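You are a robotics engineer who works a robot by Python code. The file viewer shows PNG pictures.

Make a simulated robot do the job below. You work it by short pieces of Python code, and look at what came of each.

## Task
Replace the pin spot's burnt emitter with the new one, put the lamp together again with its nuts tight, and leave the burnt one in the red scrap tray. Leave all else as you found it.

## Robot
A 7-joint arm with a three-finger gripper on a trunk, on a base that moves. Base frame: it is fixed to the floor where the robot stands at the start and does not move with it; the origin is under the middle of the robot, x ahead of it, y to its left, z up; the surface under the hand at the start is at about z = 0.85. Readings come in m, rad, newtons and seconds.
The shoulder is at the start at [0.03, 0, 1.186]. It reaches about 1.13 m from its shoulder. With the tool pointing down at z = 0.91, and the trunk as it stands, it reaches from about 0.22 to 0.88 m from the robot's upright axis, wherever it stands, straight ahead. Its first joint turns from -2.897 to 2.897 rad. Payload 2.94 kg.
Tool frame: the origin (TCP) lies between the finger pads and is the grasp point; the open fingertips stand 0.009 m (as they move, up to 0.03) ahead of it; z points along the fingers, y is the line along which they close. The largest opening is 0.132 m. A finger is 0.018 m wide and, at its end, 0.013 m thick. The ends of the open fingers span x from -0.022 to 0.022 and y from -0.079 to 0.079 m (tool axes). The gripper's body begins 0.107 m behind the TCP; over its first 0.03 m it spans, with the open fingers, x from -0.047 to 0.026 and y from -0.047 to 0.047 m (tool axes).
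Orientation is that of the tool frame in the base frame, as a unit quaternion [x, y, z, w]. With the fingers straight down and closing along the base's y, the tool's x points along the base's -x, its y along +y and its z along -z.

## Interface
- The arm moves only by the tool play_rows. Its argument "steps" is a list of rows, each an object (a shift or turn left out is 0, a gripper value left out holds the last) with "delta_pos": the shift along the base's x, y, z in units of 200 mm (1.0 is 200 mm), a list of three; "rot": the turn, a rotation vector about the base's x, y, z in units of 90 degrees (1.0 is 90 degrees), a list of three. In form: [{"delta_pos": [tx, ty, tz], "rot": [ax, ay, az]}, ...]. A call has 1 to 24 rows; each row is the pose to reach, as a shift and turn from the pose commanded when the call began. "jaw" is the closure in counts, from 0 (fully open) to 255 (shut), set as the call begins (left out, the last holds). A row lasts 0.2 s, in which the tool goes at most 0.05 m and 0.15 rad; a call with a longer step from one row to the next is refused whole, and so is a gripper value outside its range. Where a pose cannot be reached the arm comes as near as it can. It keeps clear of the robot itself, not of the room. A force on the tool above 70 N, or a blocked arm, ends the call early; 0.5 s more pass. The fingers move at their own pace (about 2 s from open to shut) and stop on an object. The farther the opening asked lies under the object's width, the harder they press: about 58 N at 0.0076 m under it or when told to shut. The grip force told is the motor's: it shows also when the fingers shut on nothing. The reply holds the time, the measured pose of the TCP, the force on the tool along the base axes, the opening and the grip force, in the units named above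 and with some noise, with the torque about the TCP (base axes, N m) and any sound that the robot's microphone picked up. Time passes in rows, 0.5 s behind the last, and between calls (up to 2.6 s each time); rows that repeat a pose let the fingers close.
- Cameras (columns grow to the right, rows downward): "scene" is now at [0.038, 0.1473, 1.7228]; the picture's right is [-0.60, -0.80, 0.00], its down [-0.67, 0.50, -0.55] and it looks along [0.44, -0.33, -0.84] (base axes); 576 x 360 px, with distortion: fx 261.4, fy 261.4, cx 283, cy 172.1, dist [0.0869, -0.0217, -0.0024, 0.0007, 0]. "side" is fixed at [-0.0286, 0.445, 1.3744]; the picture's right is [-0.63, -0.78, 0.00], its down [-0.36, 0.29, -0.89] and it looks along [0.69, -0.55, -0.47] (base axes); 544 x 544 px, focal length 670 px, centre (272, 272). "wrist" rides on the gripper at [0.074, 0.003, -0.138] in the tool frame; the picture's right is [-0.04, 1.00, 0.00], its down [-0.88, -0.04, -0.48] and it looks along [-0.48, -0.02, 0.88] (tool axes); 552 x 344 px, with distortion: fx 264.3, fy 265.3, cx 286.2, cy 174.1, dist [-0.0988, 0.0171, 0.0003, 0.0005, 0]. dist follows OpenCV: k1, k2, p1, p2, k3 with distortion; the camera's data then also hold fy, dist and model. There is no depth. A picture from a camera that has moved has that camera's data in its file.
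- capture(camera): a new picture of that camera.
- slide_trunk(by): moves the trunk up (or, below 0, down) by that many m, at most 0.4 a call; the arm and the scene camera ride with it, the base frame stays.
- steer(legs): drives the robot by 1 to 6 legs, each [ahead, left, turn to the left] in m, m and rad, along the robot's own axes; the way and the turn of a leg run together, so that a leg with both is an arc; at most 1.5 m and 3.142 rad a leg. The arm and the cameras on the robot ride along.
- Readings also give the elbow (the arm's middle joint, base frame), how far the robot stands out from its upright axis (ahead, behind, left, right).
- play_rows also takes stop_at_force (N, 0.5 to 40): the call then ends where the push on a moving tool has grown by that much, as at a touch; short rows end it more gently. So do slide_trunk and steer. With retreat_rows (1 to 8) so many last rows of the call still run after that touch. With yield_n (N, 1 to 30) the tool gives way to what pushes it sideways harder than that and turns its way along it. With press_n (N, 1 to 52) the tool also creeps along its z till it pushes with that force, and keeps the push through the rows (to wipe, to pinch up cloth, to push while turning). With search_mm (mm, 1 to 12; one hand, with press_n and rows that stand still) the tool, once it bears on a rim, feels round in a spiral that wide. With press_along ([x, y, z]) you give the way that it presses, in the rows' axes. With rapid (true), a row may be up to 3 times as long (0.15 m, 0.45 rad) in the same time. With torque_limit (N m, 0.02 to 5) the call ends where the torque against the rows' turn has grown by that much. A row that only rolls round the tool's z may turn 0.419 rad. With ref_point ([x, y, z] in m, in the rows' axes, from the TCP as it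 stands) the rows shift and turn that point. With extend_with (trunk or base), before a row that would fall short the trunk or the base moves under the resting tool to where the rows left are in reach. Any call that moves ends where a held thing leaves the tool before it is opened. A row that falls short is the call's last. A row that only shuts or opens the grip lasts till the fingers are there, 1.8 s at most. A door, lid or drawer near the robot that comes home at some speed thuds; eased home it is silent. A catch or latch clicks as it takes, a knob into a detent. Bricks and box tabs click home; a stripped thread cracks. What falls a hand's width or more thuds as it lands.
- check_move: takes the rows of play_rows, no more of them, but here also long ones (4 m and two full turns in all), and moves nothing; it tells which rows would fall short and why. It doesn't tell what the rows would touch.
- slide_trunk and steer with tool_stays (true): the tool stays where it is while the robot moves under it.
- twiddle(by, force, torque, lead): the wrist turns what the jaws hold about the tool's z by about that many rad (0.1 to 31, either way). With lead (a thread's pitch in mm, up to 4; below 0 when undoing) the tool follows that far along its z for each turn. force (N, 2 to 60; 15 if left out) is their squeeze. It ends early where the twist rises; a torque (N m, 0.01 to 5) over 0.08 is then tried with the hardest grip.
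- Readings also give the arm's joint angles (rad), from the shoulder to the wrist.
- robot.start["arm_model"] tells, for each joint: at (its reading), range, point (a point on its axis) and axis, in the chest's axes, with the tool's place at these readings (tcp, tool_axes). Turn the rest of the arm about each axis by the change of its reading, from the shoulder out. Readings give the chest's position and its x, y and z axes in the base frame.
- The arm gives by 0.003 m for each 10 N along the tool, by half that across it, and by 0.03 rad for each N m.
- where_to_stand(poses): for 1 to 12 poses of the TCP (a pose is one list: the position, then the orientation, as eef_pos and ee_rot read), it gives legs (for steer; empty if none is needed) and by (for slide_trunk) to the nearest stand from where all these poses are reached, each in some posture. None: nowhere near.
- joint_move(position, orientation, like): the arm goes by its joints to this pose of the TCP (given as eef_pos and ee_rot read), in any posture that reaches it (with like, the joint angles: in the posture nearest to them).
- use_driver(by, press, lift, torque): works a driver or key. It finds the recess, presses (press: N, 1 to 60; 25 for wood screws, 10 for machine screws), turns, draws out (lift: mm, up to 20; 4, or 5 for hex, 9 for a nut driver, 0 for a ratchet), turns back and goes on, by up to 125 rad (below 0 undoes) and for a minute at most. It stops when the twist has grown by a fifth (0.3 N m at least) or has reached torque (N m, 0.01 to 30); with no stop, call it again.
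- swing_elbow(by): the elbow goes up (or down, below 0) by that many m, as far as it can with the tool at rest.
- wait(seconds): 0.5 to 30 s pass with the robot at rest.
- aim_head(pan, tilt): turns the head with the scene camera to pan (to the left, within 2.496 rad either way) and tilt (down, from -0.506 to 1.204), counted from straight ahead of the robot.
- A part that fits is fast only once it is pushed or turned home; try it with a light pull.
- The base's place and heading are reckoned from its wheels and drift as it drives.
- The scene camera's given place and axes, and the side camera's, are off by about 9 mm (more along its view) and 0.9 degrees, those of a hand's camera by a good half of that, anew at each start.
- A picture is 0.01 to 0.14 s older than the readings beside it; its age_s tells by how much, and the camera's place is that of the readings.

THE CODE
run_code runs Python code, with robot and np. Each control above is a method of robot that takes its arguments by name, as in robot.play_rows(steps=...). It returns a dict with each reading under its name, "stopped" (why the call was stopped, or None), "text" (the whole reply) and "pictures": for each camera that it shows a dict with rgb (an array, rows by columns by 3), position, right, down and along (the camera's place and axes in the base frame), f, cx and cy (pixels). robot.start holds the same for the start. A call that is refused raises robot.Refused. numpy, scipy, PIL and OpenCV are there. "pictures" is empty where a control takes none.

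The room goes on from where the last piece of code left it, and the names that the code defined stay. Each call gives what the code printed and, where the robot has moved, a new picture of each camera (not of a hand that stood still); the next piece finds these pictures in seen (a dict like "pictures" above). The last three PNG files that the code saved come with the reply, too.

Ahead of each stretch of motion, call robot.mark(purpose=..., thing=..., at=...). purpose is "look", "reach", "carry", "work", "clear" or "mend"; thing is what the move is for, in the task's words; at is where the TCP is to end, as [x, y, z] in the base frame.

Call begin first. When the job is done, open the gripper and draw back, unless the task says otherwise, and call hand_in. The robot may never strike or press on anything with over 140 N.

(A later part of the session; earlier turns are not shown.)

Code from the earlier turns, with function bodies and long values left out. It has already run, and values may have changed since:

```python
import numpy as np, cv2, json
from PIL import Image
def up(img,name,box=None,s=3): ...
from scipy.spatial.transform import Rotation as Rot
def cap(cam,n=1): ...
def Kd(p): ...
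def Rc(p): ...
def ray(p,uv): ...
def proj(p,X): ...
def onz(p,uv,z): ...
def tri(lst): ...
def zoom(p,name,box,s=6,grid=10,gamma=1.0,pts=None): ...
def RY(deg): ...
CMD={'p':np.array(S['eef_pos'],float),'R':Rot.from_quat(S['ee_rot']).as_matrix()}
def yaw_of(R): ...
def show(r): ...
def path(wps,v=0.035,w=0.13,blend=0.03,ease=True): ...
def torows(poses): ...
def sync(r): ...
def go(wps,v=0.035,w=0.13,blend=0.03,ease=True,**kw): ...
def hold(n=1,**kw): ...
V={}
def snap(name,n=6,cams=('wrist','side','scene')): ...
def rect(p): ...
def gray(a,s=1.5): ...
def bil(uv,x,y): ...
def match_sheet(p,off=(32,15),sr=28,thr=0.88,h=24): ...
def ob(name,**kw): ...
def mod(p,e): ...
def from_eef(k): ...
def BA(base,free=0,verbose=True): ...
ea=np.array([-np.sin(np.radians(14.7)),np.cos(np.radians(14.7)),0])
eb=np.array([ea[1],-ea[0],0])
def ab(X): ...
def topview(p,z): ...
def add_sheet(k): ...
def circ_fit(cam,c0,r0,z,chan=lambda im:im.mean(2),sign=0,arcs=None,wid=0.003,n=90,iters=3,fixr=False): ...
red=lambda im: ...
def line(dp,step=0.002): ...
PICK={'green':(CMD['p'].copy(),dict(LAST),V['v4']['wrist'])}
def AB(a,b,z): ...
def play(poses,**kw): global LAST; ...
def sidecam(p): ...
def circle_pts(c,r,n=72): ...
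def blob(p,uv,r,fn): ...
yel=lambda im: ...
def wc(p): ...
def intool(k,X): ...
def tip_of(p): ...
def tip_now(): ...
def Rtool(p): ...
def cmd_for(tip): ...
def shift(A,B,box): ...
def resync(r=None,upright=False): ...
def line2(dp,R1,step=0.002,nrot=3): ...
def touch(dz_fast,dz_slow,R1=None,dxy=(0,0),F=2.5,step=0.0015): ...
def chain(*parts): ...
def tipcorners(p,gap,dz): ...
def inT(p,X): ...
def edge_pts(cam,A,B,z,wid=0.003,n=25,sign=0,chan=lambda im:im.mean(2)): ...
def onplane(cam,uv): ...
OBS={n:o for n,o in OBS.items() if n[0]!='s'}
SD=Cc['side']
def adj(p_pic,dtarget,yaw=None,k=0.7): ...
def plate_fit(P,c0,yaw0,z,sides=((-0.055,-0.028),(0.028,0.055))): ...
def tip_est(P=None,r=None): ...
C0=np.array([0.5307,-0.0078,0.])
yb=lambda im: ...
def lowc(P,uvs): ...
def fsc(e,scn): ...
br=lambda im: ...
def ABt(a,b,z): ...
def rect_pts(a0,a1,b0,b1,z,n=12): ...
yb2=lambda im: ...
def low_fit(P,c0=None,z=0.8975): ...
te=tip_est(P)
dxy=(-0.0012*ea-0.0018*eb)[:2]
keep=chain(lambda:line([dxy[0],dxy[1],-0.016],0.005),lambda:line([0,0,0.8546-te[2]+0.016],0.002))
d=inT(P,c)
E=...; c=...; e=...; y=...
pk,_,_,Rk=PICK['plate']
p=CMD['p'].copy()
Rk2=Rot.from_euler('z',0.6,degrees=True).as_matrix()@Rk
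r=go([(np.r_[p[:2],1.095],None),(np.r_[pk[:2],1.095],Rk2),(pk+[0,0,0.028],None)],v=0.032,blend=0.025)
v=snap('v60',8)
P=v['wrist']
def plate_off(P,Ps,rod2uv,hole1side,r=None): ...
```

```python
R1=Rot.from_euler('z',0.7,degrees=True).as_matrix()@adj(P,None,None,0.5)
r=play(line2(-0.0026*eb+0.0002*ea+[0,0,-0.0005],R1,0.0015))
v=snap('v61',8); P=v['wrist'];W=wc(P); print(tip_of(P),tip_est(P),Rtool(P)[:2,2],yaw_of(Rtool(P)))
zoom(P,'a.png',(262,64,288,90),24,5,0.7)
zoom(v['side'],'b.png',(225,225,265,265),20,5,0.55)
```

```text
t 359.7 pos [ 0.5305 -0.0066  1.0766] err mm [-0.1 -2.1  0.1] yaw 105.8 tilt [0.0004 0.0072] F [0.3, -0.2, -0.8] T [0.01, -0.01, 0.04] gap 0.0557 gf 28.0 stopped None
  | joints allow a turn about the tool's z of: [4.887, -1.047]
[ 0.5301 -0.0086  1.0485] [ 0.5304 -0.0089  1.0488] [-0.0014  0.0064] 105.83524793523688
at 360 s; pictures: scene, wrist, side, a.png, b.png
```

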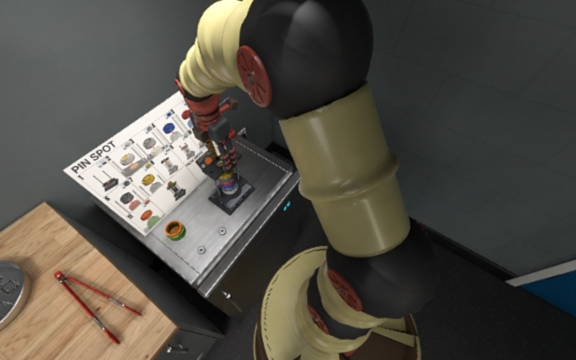

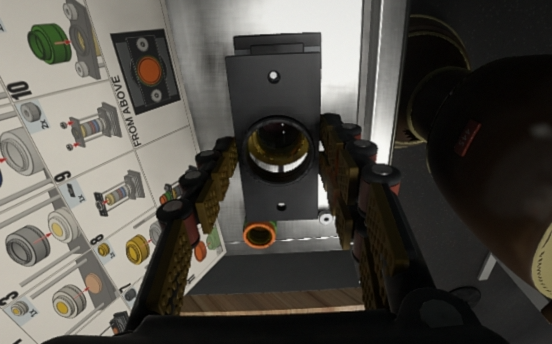

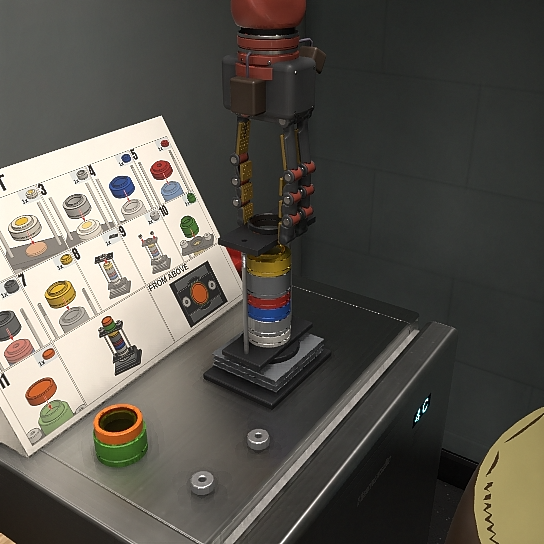

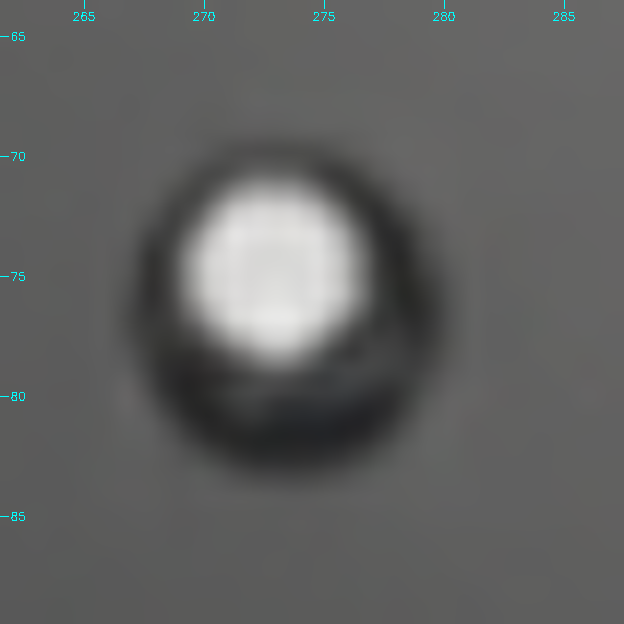

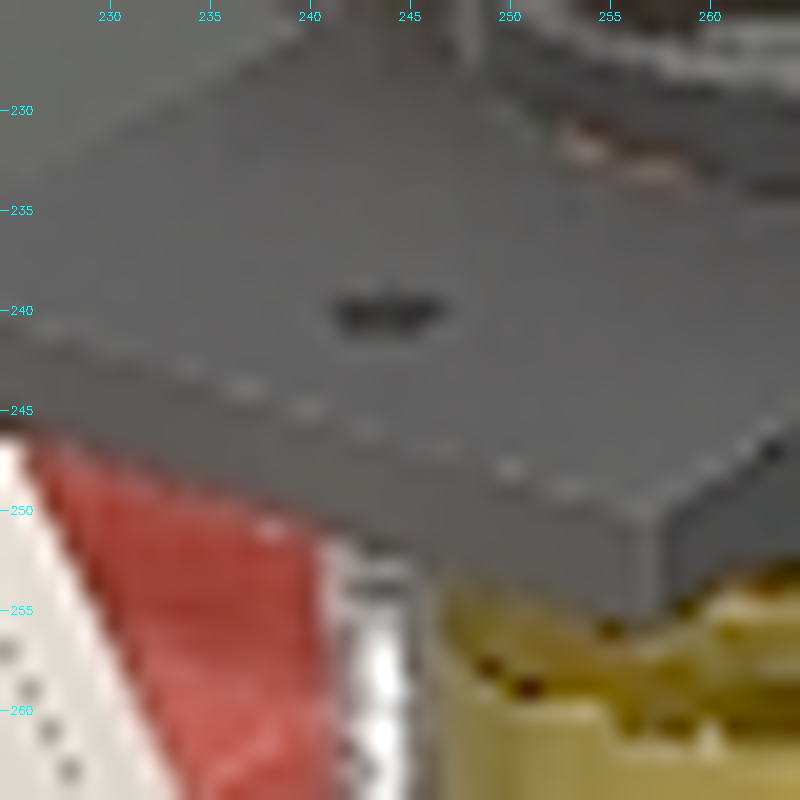

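```python
poses=chain(lambda:line(0.0006*eb+[0,0,-0.006],0.0015),lambda:line([0,0,-0.013],0.003),lambda:line([0,0,-0.011],0.0015))
r=play(poses,stop_at_force=5)
v=snap('v62',6); P=v['wrist'];W=wc(P); print(tip_of(P),tip_est(P),Rtool(P)[:2,2],yaw_of(Rtool(P)))
Image.fromarray(np.hstack([zoom(V[k]['wrist'],None,(215,25,335,235),4,10,0.55) for k in ('v27','v62')])).save('a.png')
Image.fromarray(np.vstack([zoom(V[k]['side'],None,(210,215,320,285),9,10,0.55) for k in ('v27','v62')])).save('b.png')
```

```text
t 363.8 pos [ 0.5313 -0.0066  1.051 ] err mm [ 0.1 -2.3  1. ] yaw 106.1 tilt [0.0028 0.0004] F [0.4, -0.6, -0.9] T [-0.01, -0.02, 0.01] gap 0.0557 gf 27.5 stopped stopped in row 18: the force on the tool changed by as much as was asked; the commanded pose now lies on the row's line, as far along as the tool got
  | joints allow a turn about the tool's z of: [4.887, -1.047]
  | stopped in row 18: the force on the tool changed by as much as was asked; the commanded pose now lies on the row's line, as far along as the tool got
[ 0.5305 -0.0077  1.0251] [ 0.531  -0.0084  1.0244] [0.0007 0.0016] 106.08210439239444
at 364 s; pictures: scene, wrist, side, a.png, b.png
```

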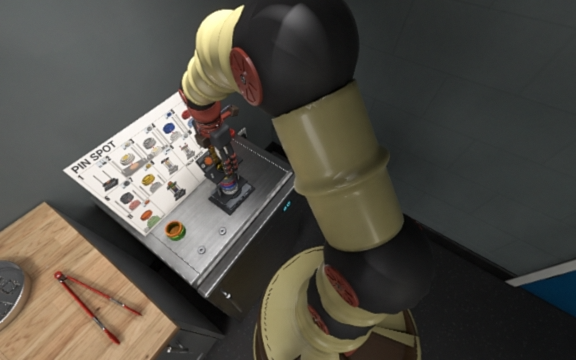

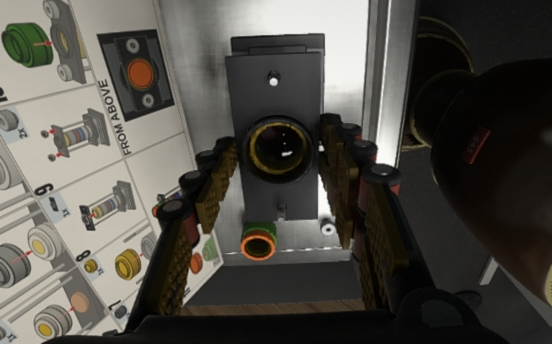

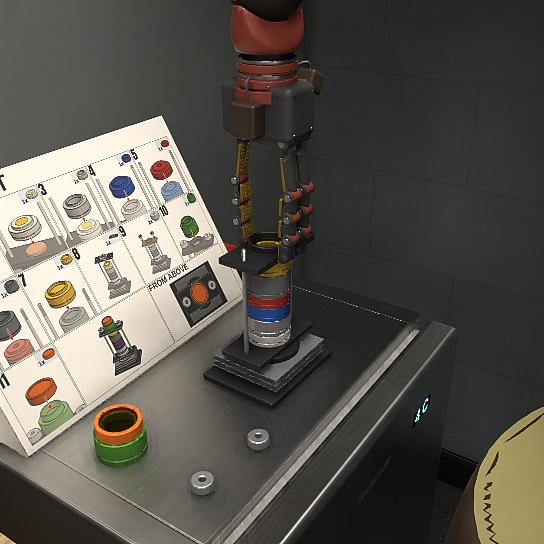

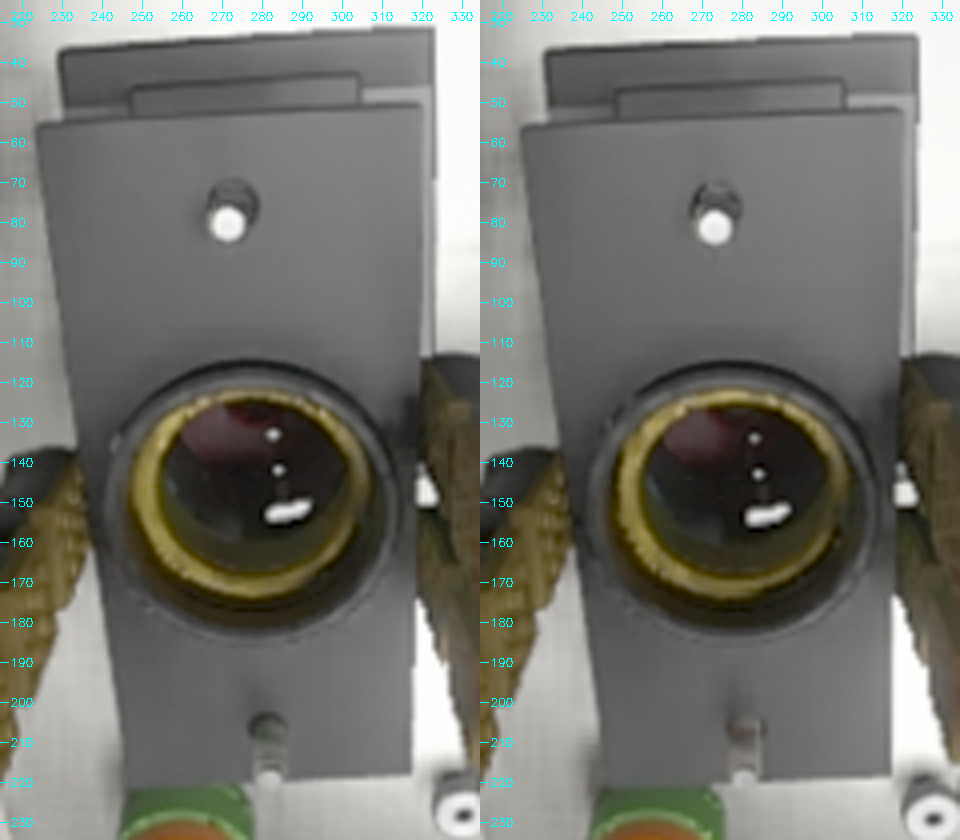

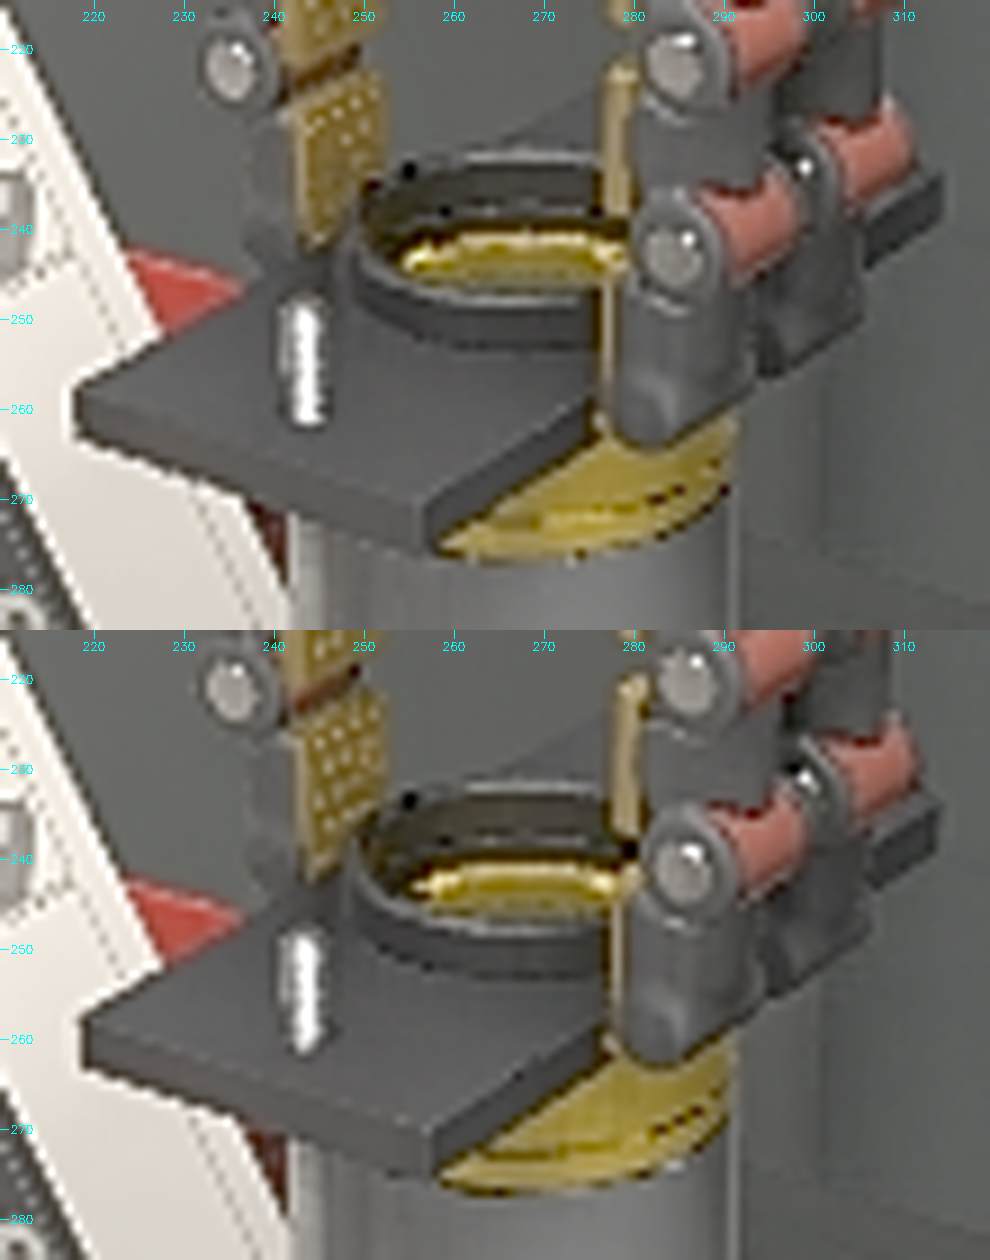

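```python
robot.mark(purpose='clear',thing='top plate',at=[0.531,-0.006,1.09])
r=hold(1,jaw=126)
def nut_fit(P,c0,z):
    W=wc(P); c,rr,e,E=circ_fit(W,c0,0.0041,z,sign=+1,wid=0.003); c2,rr2,e2,E2=circ_fit(W,c,0.0112,z-0.0005,sign=0,wid=0.0015); return c,rr,c2,rr2,np.vstack([E,E2])
T2=nut_fit(V['v23']['wrist'],[0.4092,0.1773],0.8655)[0]; T1=nut_fit(V['v46']['wrist'],onz(wc(V['v46']['wrist']),(336.5,48.5),0.8655),0.8655)[0]; print(T1,T2)
t7=cmd_for([T2[0],T2[1],0.8592])
robot.mark(purpose='reach',thing='far nut',at=[float(x) for x in t7])
p=CMD['p'].copy()
r=go([(np.r_[p[:2],1.10],None),(np.r_[t7[:2],1.10],RY(105)),(t7+[0,0,0.028],None)],v=0.04,blend=0.03)
v=snap('v63'); P=v['wrist']; print(tip_of(P),tip_est(P),Rtool(P)[:2,2])
c,rr,c2,rr2,E=nut_fit(P,T2,0.8655); print(c,rr,c2,rr2,inT(P,c))
zoom(P,'a.png',(220,80,340,200),6,10,0.8,E)
Image.fromarray(np.vstack([zoom(V[k]['side'],None,(210,215,320,285),9,10,0.55) for k in ('v22','v63')])).save('b.png')
```

```text
t 364.6 pos [ 0.5306 -0.0048  1.0513] err mm [-0.6 -0.5  1.3] yaw 106.1 tilt [ 0. -0.] F [-0.8, -0.5, 0.7] T [0.0, -0.01, 0.02] gap 0.0664 gf 0.1 stopped None
  | mean force: [0.12, -0.51, -0.38]
  | joints allow a turn about the tool's z of: [4.887, -1.047]
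[0.4234 0.0935 0.8655] [0.4061 0.1783 0.8655]
t 367.8 pos [0.4077 0.1791 0.9109] err mm [-1.  -3.2 -2.3] yaw 105.0 tilt [-0.0065 -0.0051] F [-0.3, 0.1, 0.4] T [-0.04, -0.02, 0.0] gap 0.0664 gf 0.2 stopped None
  | joints allow a turn about the tool's z of: [4.363, -1.571]
[0.4077 0.1782 0.8855] [0.4078 0.1774 0.8845] [-0.0064 -0.0019]
[0.4079 0.1789 0.8655] 0.004126567481876406 [0.4076 0.1794 0.865 ] 0.01158345236522093 [-0.0005 -0.0005  0.02  ]
at 368 s; pictures: scene, wrist, side, a.png, b.png
```

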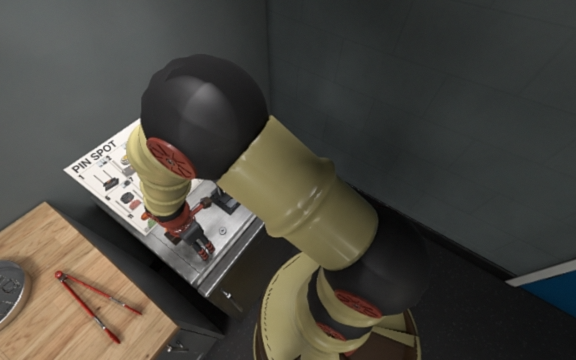

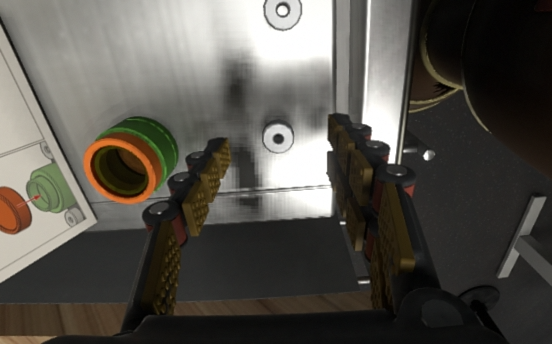

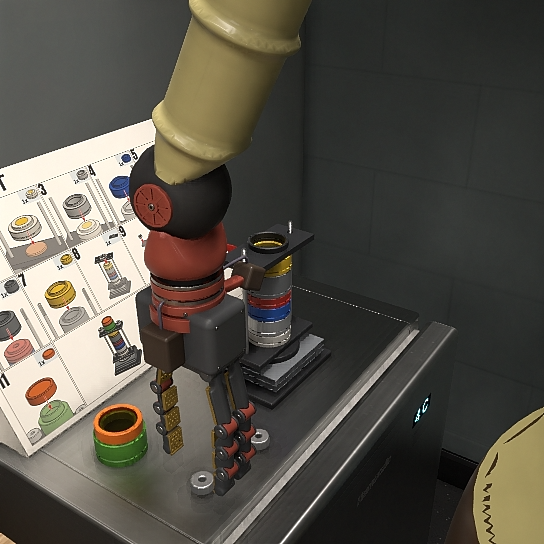

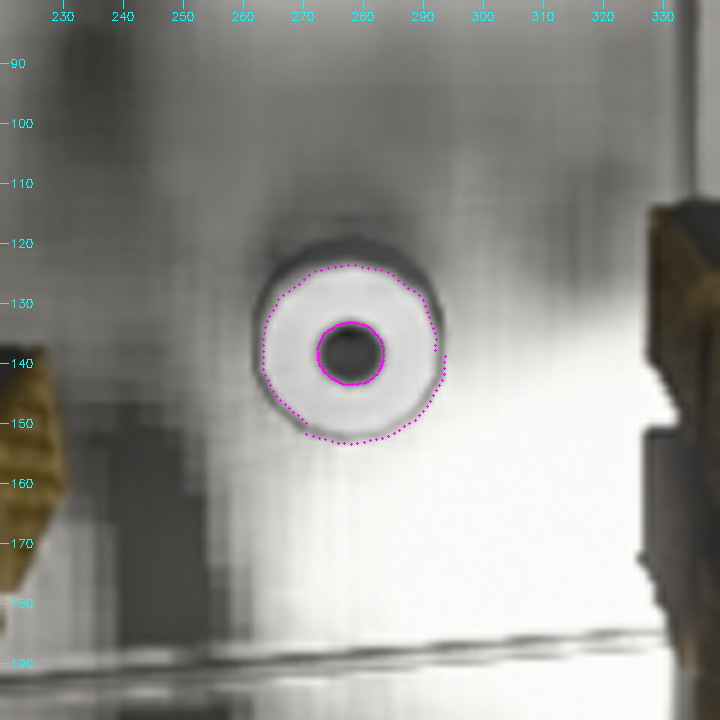

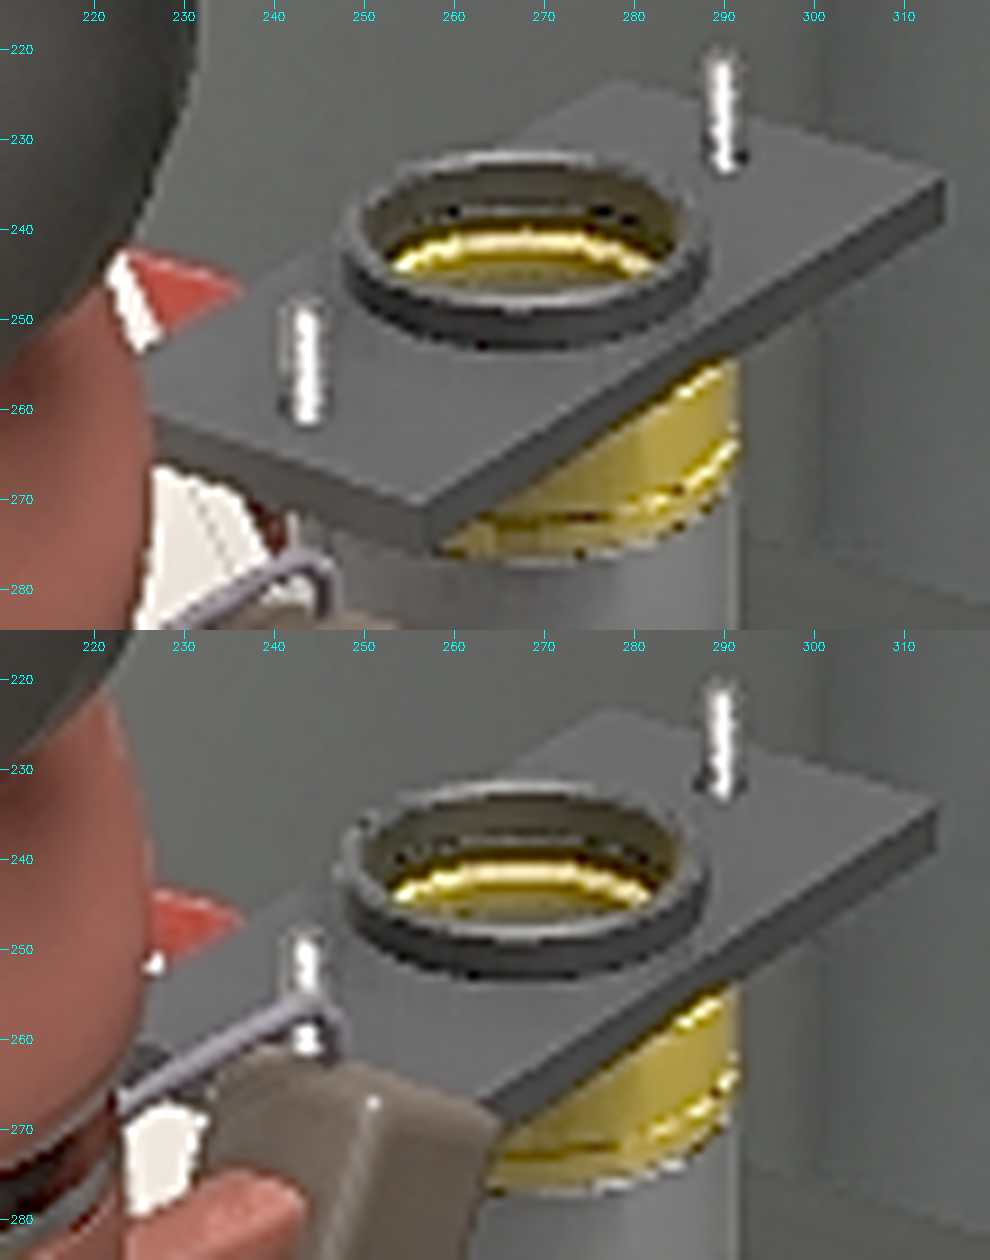

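```python
te=tip_est(P); d=c-tip_of(P)
r=go([(CMD['p']+[d[0],d[1],0.8588-te[2]],adj(P,None,105.0,0.5))],v=0.01,jaw=190)
v=snap('v64',4,('wrist',)); P=v['wrist']; print(tip_of(P),tip_est(P),Rtool(P)[:2,2])
c,rr,c2,rr2,E=nut_fit(P,c,0.8655); d=inT(P,c); print(c,rr,c2,rr2,d)
if abs(d[1])<0.002 and abs(d[0])<0.002 and 0.857<tip_est(P)[2]<0.8608:
    r=hold(3,jaw=220)
    v=snap('v65'); P=v['wrist']; print(tip_of(P),tip_est(P))
    c,rr,c2,rr2,E=nut_fit(P,c,0.8655); print(c,rr,c2,rr2,inT(P,c))
zoom(P,'a.png',(220,90,340,210),6,10,0.8,E)
```

```text
t 369.1 pos [0.4086 0.1808 0.8871] err mm [-0.3 -2.1 -0.4] yaw 105.0 tilt [-0.0065 -0.0051] F [-0.3, 0.5, 0.1] T [0.0, 0.0, 0.0] gap 0.0333 gf 0.1 stopped None
  | joints allow a turn about the tool's z of: [4.363, -1.571]
[0.4076 0.1785 0.8598] [0.4082 0.1784 0.8597] [-0.0062 -0.0036]
[0.4076 0.1771 0.8655] 0.004196711805782154 [0.4073 0.1776 0.865 ] 0.011403692089842621 [ 0.0013  0.0004 -0.0057]
t 370.7 pos [0.4083 0.1809 0.8874] err mm [-0.6 -2.  -0.1] yaw 105.0 tilt [-0.0028 -0.0004] F [0.1, -0.4, 0.1] T [-0.02, -0.01, 0.0] gap 0.0232 gf 31.9 stopped None
  | mean force: [0.14, 0.03, -0.02]
  | joints allow a turn about the tool's z of: [4.363, -1.571]
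[0.4077 0.1791 0.8597] [0.4081 0.1788 0.8598]
[0.4082 0.1777 0.8655] 0.004172515850345007 [0.4077 0.178  0.865 ] 0.01151820982406739 [ 0.0015 -0.0001 -0.0058]
at 371 s; pictures: scene, wrist, side, a.png
```

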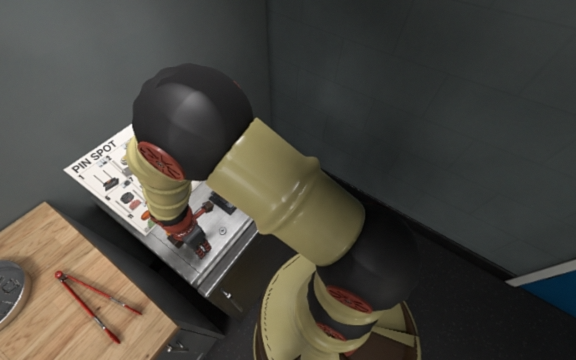

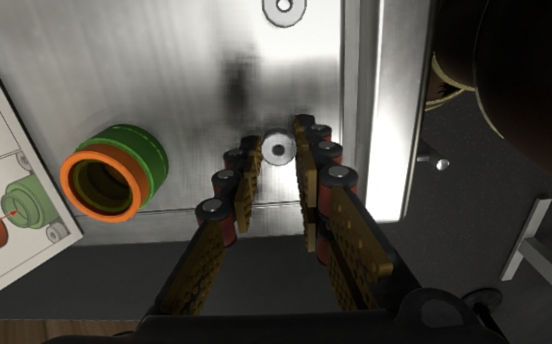

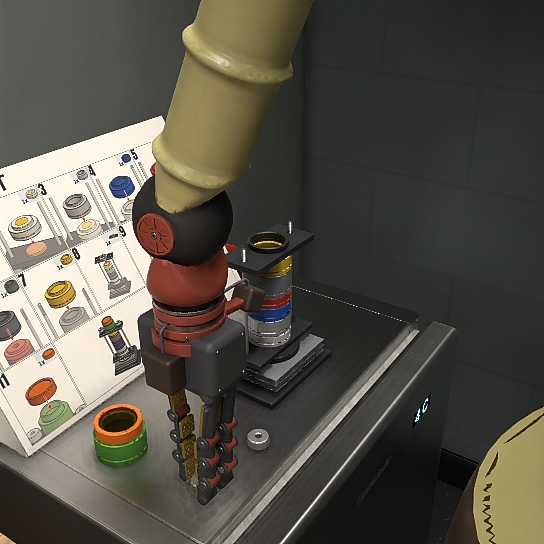

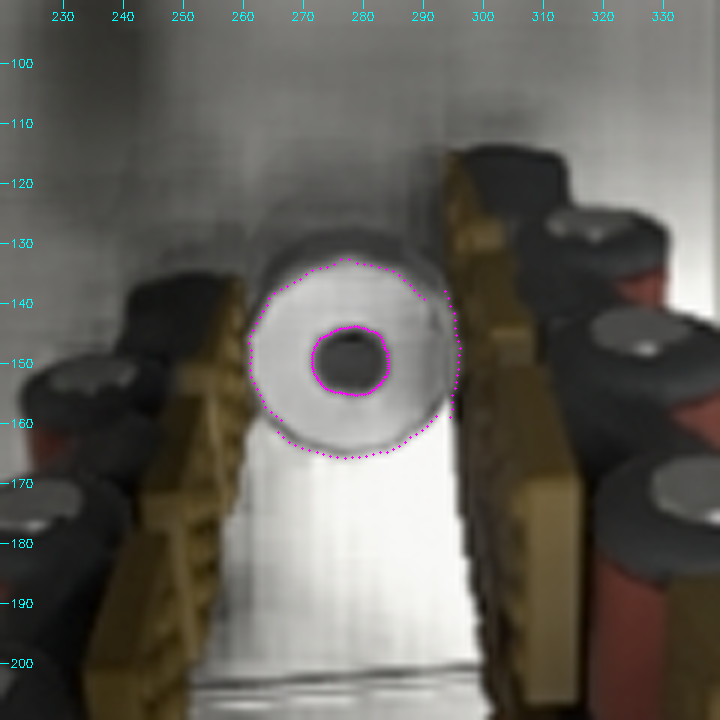

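```python
NOFF=np.array([0.0013,-0.0001,0])
RD2=np.array([0.5438,-0.0527,1.041]); RD1=np.array([0.5183,0.0374,1.0405])
YN=142
t8=cmd_for(np.r_[RD2[:2],1.0545]-RY(YN)@NOFF)
robot.mark(purpose='carry',thing='far nut',at=[float(x) for x in t8-[0,0,0.015]])
p=CMD['p'].copy()
Rn=Rot.from_euler('z',YN-105,degrees=True).as_matrix()@CMD['R']
r=go([(np.r_[p[:2],1.0],None),(np.r_[p[:2],1.11],None),(np.r_[t8[:2],1.11],RY(YN)),(t8,None)],v=0.04,blend=0.03)
v=snap('v66',8); P=v['wrist'];W=wc(P); print(tip_of(P),tip_est(P),Rtool(P)[:2,2],yaw_of(Rtool(P)))
zoom(P,'a.png',(200,60,360,240),5,10,0.6)
zoom(v['side'],'b.png',(265,190,320,245),16,5,0.6)
```

```text
t 374.2 pos [ 0.5435 -0.0511  1.0823] err mm [-1.8 -3.1  1.8] yaw 142.2 tilt [-0.0064 -0.0063] F [0.3, 0.0, 0.5] T [-0.04, 0.02, 0.0] gap 0.0232 gf 31.9 stopped None
  | joints allow a turn about the tool's z of: [5.585, -0.349]
[ 0.5428 -0.0518  1.055 ] [ 0.5433 -0.0527  1.055 ] [-0.0059 -0.0064] 142.1904609275437
at 374 s; pictures: scene, wrist, side, a.png, b.png
```

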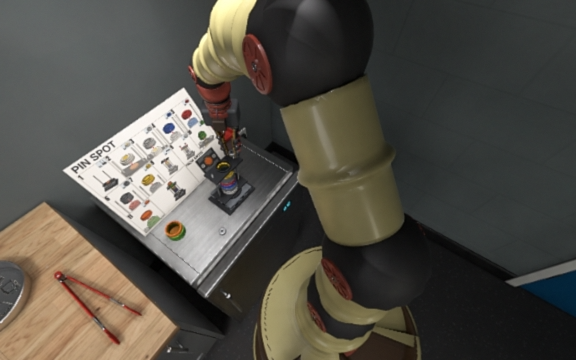

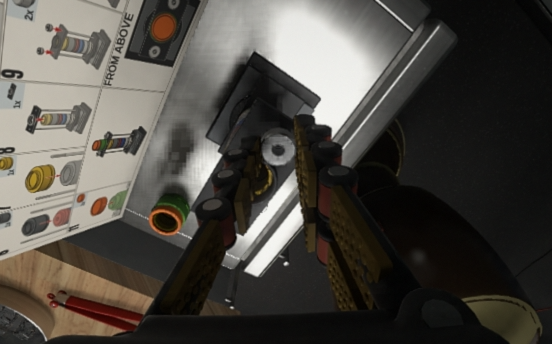

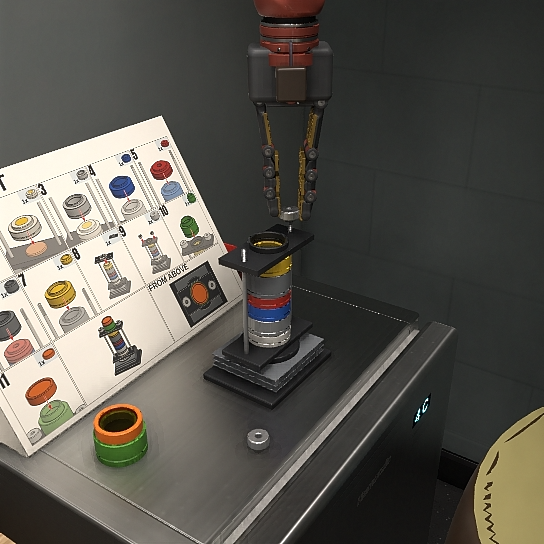

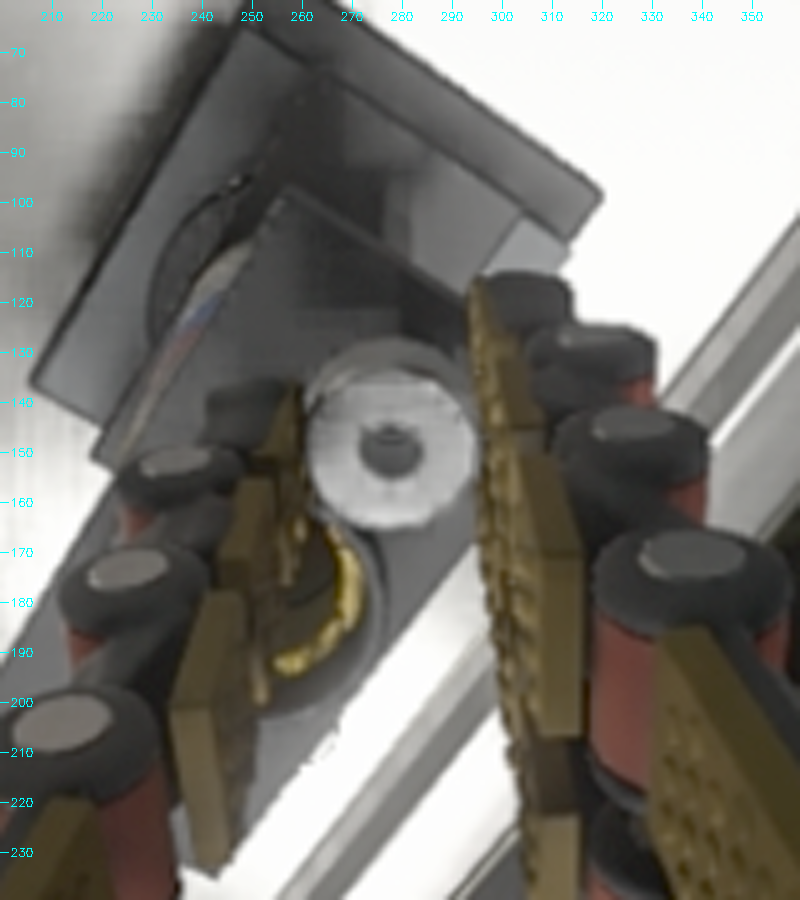

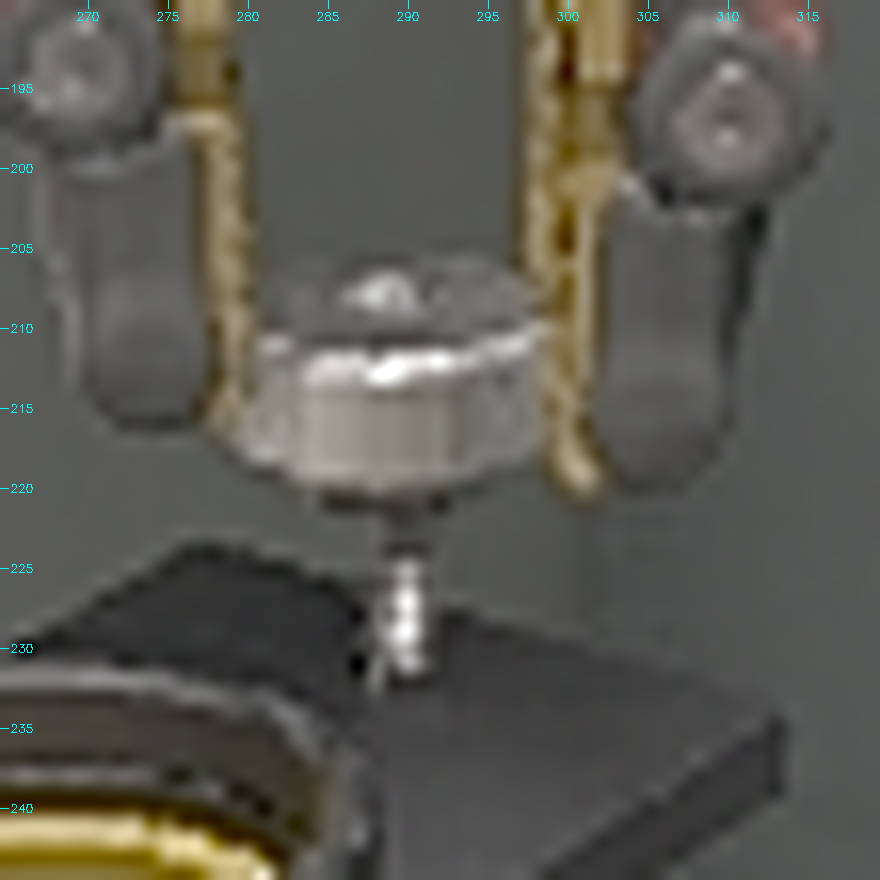

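```python
def hole_from_edges(P,end,sides=(1,),z=1.0255,c0=None,yaw0=105.7):
    """end=-1: far end, +1: near end; uses the end edge and long edges near it"""
    W=wc(P); c=np.array((C0 if c0 is None else c0)[:2],float); y=np.radians(yaw0)
    a=np.array([np.cos(y),np.sin(y)]); b=np.array([a[1],-a[0]]); out=[]
    for it in range(2):
        wid=(0.003,0.0015)[it]; Es=[]; db=[]
        for sg,s0,s1 in sides:
            e=edge_pts(W,c+end*s0*a+sg*0.0278*b,c+end*s1*a+sg*0.0278*b,z,wid,14); Es.append(e); db.append(np.median((e[:,:2]-c)@b)-sg*0.0278)
        sg=sides[0][0]
        e=edge_pts(W,c+end*0.0597*a+sg*0.024*b,c+end*0.0597*a+sg*0.004*b,z,wid,14); Es.append(e); da=np.median((e[:,:2]-c)@a)-end*0.0597
        c=c+da*a+np.mean(db)*b
    return np.r_[c+end*0.047*a,1.041],db,proj(W,np.vstack(Es))
h,db,E=hole_from_edges(P,-1,[(1,0.035,0.057),(-1,0.0,0.025)])
tp=tip_of(P); c,rr,c2,rr2,E2=nut_fit(P,tp+Rtool(P)@NOFF,tp[2]+0.0058)
print('hole',h,db,'nut',c,c2,'in tool',inT(P,c)); d=h-(c+c2)/2; print('nut->hole tool xy mm',(Rtool(P).T@d)[:2]*1e3,'side right',d@SD['right']*1e3)
print('corner',onz(W,(257,96.5),1.0255)+0.0127*ea-0.0278*eb)
print(tri([(W,proj(W,c)[0]),(SD,(288.6,208.3))]))
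zoom(P,'a.png',(200,60,360,240),5,10,0.6,np.vstack([E,E2]))
```

```text
hole [ 0.5442 -0.0544  1.041 ] [np.float64(0.0006000000000000762), np.float64(-0.0008999999999999703)] nut [ 0.544  -0.0525  1.0608] [ 0.544  -0.0523  1.0603] in tool [ 0.0013 -0.0001 -0.0058]
nut->hole tool xy mm [1.4502 1.2598] side right 1.471685299500636
corner [ 0.5445 -0.0533  1.0255]
(array([ 0.5434, -0.0515,  1.0583]), [np.float64(0.00044590603091005987), np.float64(0.0004459060309100838)])
at 374 s; pictures: a.png
```

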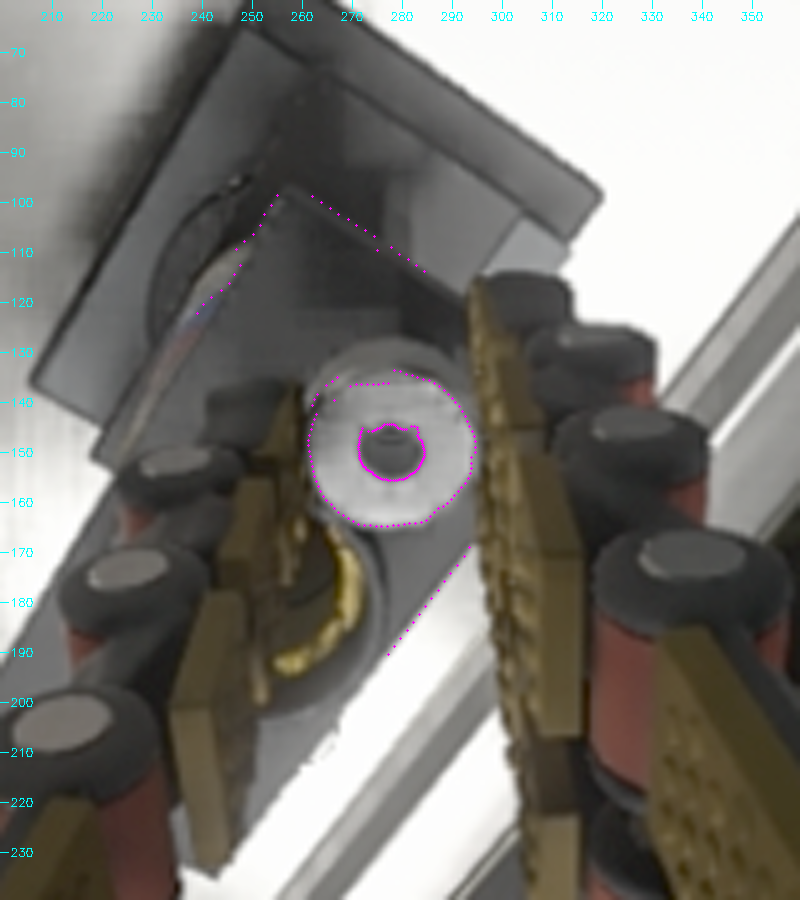

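```python
zoom(v['side'],'a.png',(240,420,278,458),20,5,0.8)
zoom(V['v57']['side'],'b.png',(184,464,222,502),20,5,0.8)
W46=wc(V['v46']['wrist']);W47=wc(V['v47']['wrist']);W63=wc(V['v63']['wrist'])
print(tri([(W46,(336.5,48.5)),(SD,(257.9,435.2))]),tri([(W47,(354,54)),(SD,(257.9,435.2))]))
print(tri([(W63,(277.9,138.2)),(SD,(202,478.5))]))
for k in ('v17','v18'):
    Wk=wc(V[k]['wrist']); print(k,tri([(Wk,OBS['nut2'][k]),(SD,(289.8,221))]))
```

```text
(array([0.4232, 0.0934, 0.863 ]), [np.float64(0.00027512923745385), np.float64(0.0002751292374538448)]) (array([0.4227, 0.0943, 0.8638]), [np.float64(7.819359913942767e-05), np.float64(7.819359913940554e-05)])
(array([0.4077, 0.1789, 0.8641]), [np.float64(0.0003632106051315844), np.float64(0.0003632106051314636)])
v17 (array([ 0.5422, -0.0519,  1.0418]), [np.float64(7.610317891930209e-05), np.float64(7.61031789194215e-05)])
v18 (array([ 0.5433, -0.0533,  1.041 ]), [np.float64(0.00028814321645454107), np.float64(0.0002881432164544785)])
at 374 s; pictures: a.png, b.png
```

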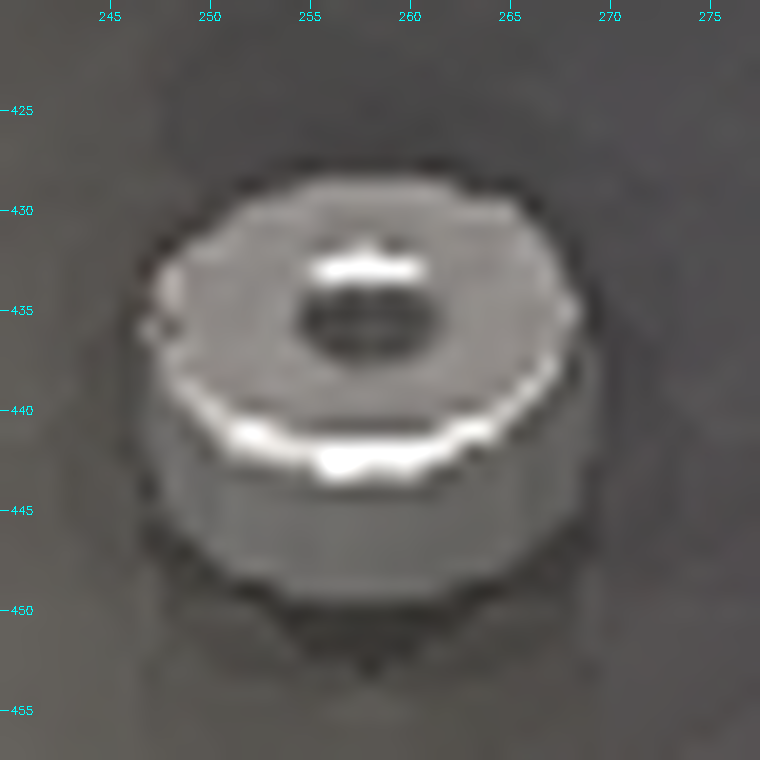

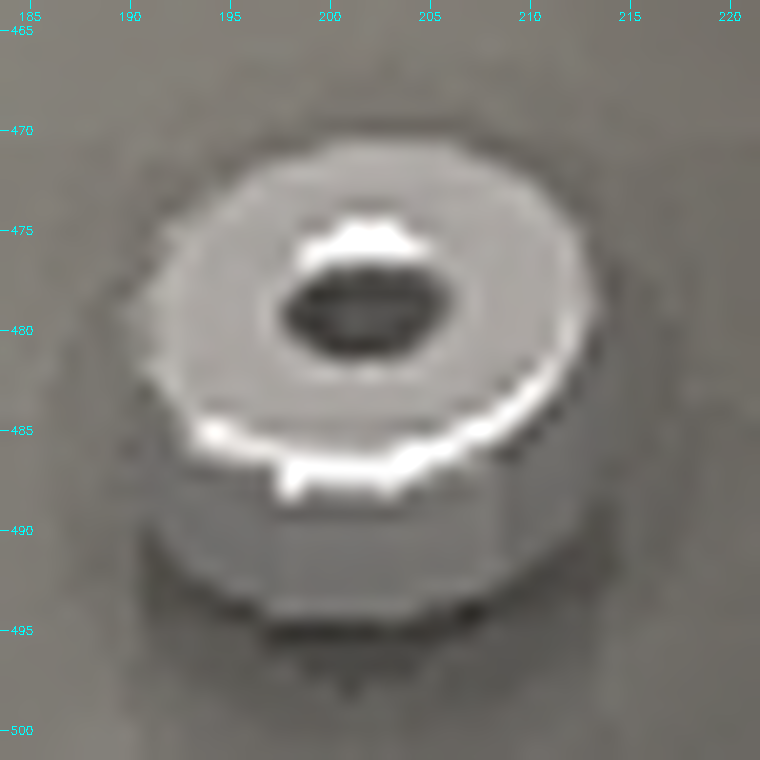

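```python
R1=adj(P,None,YN,0.6)
poses=chain(lambda:line2([0.0006,-0.0018,-0.0006],R1,0.001,2),lambda:line([0,0,-0.019],0.0015))
r=play(poses,stop_at_force=3)
v=snap('v67',6); P=v['wrist'];W=wc(P); print(tip_of(P),tip_est(P),Rtool(P)[:2,2],yaw_of(Rtool(P)))
zoom(P,'a.png',(220,90,340,210),6,10,0.7)
zoom(v['side'],'b.png',(265,190,320,245),16,5,0.6)
```

```text
t 375.7 pos [ 0.545  -0.0522  1.078 ] err mm [-0.9 -2.4  1. ] yaw 142.2 tilt [-0.0038  0.0013] F [-0.3, 0.7, 0.7] T [0.03, 0.0, 0.04] gap 0.0232 gf 32.1 stopped stopped in row 5: the force on the tool changed by as much as was asked; the commanded pose now lies on the row's line, as far along as the tool got
  | joints allow a turn about the tool's z of: [5.585, -0.349]
  | stopped in row 5: the force on the tool changed by as much as was asked; the commanded pose now lies on the row's line, as far along as the tool got
[ 0.5443 -0.053   1.0516] [ 0.5448 -0.0538  1.0511] [-0.0053 -0.0002] 142.25070478792253
at 376 s; pictures: scene, wrist, side, a.png, b.png
```

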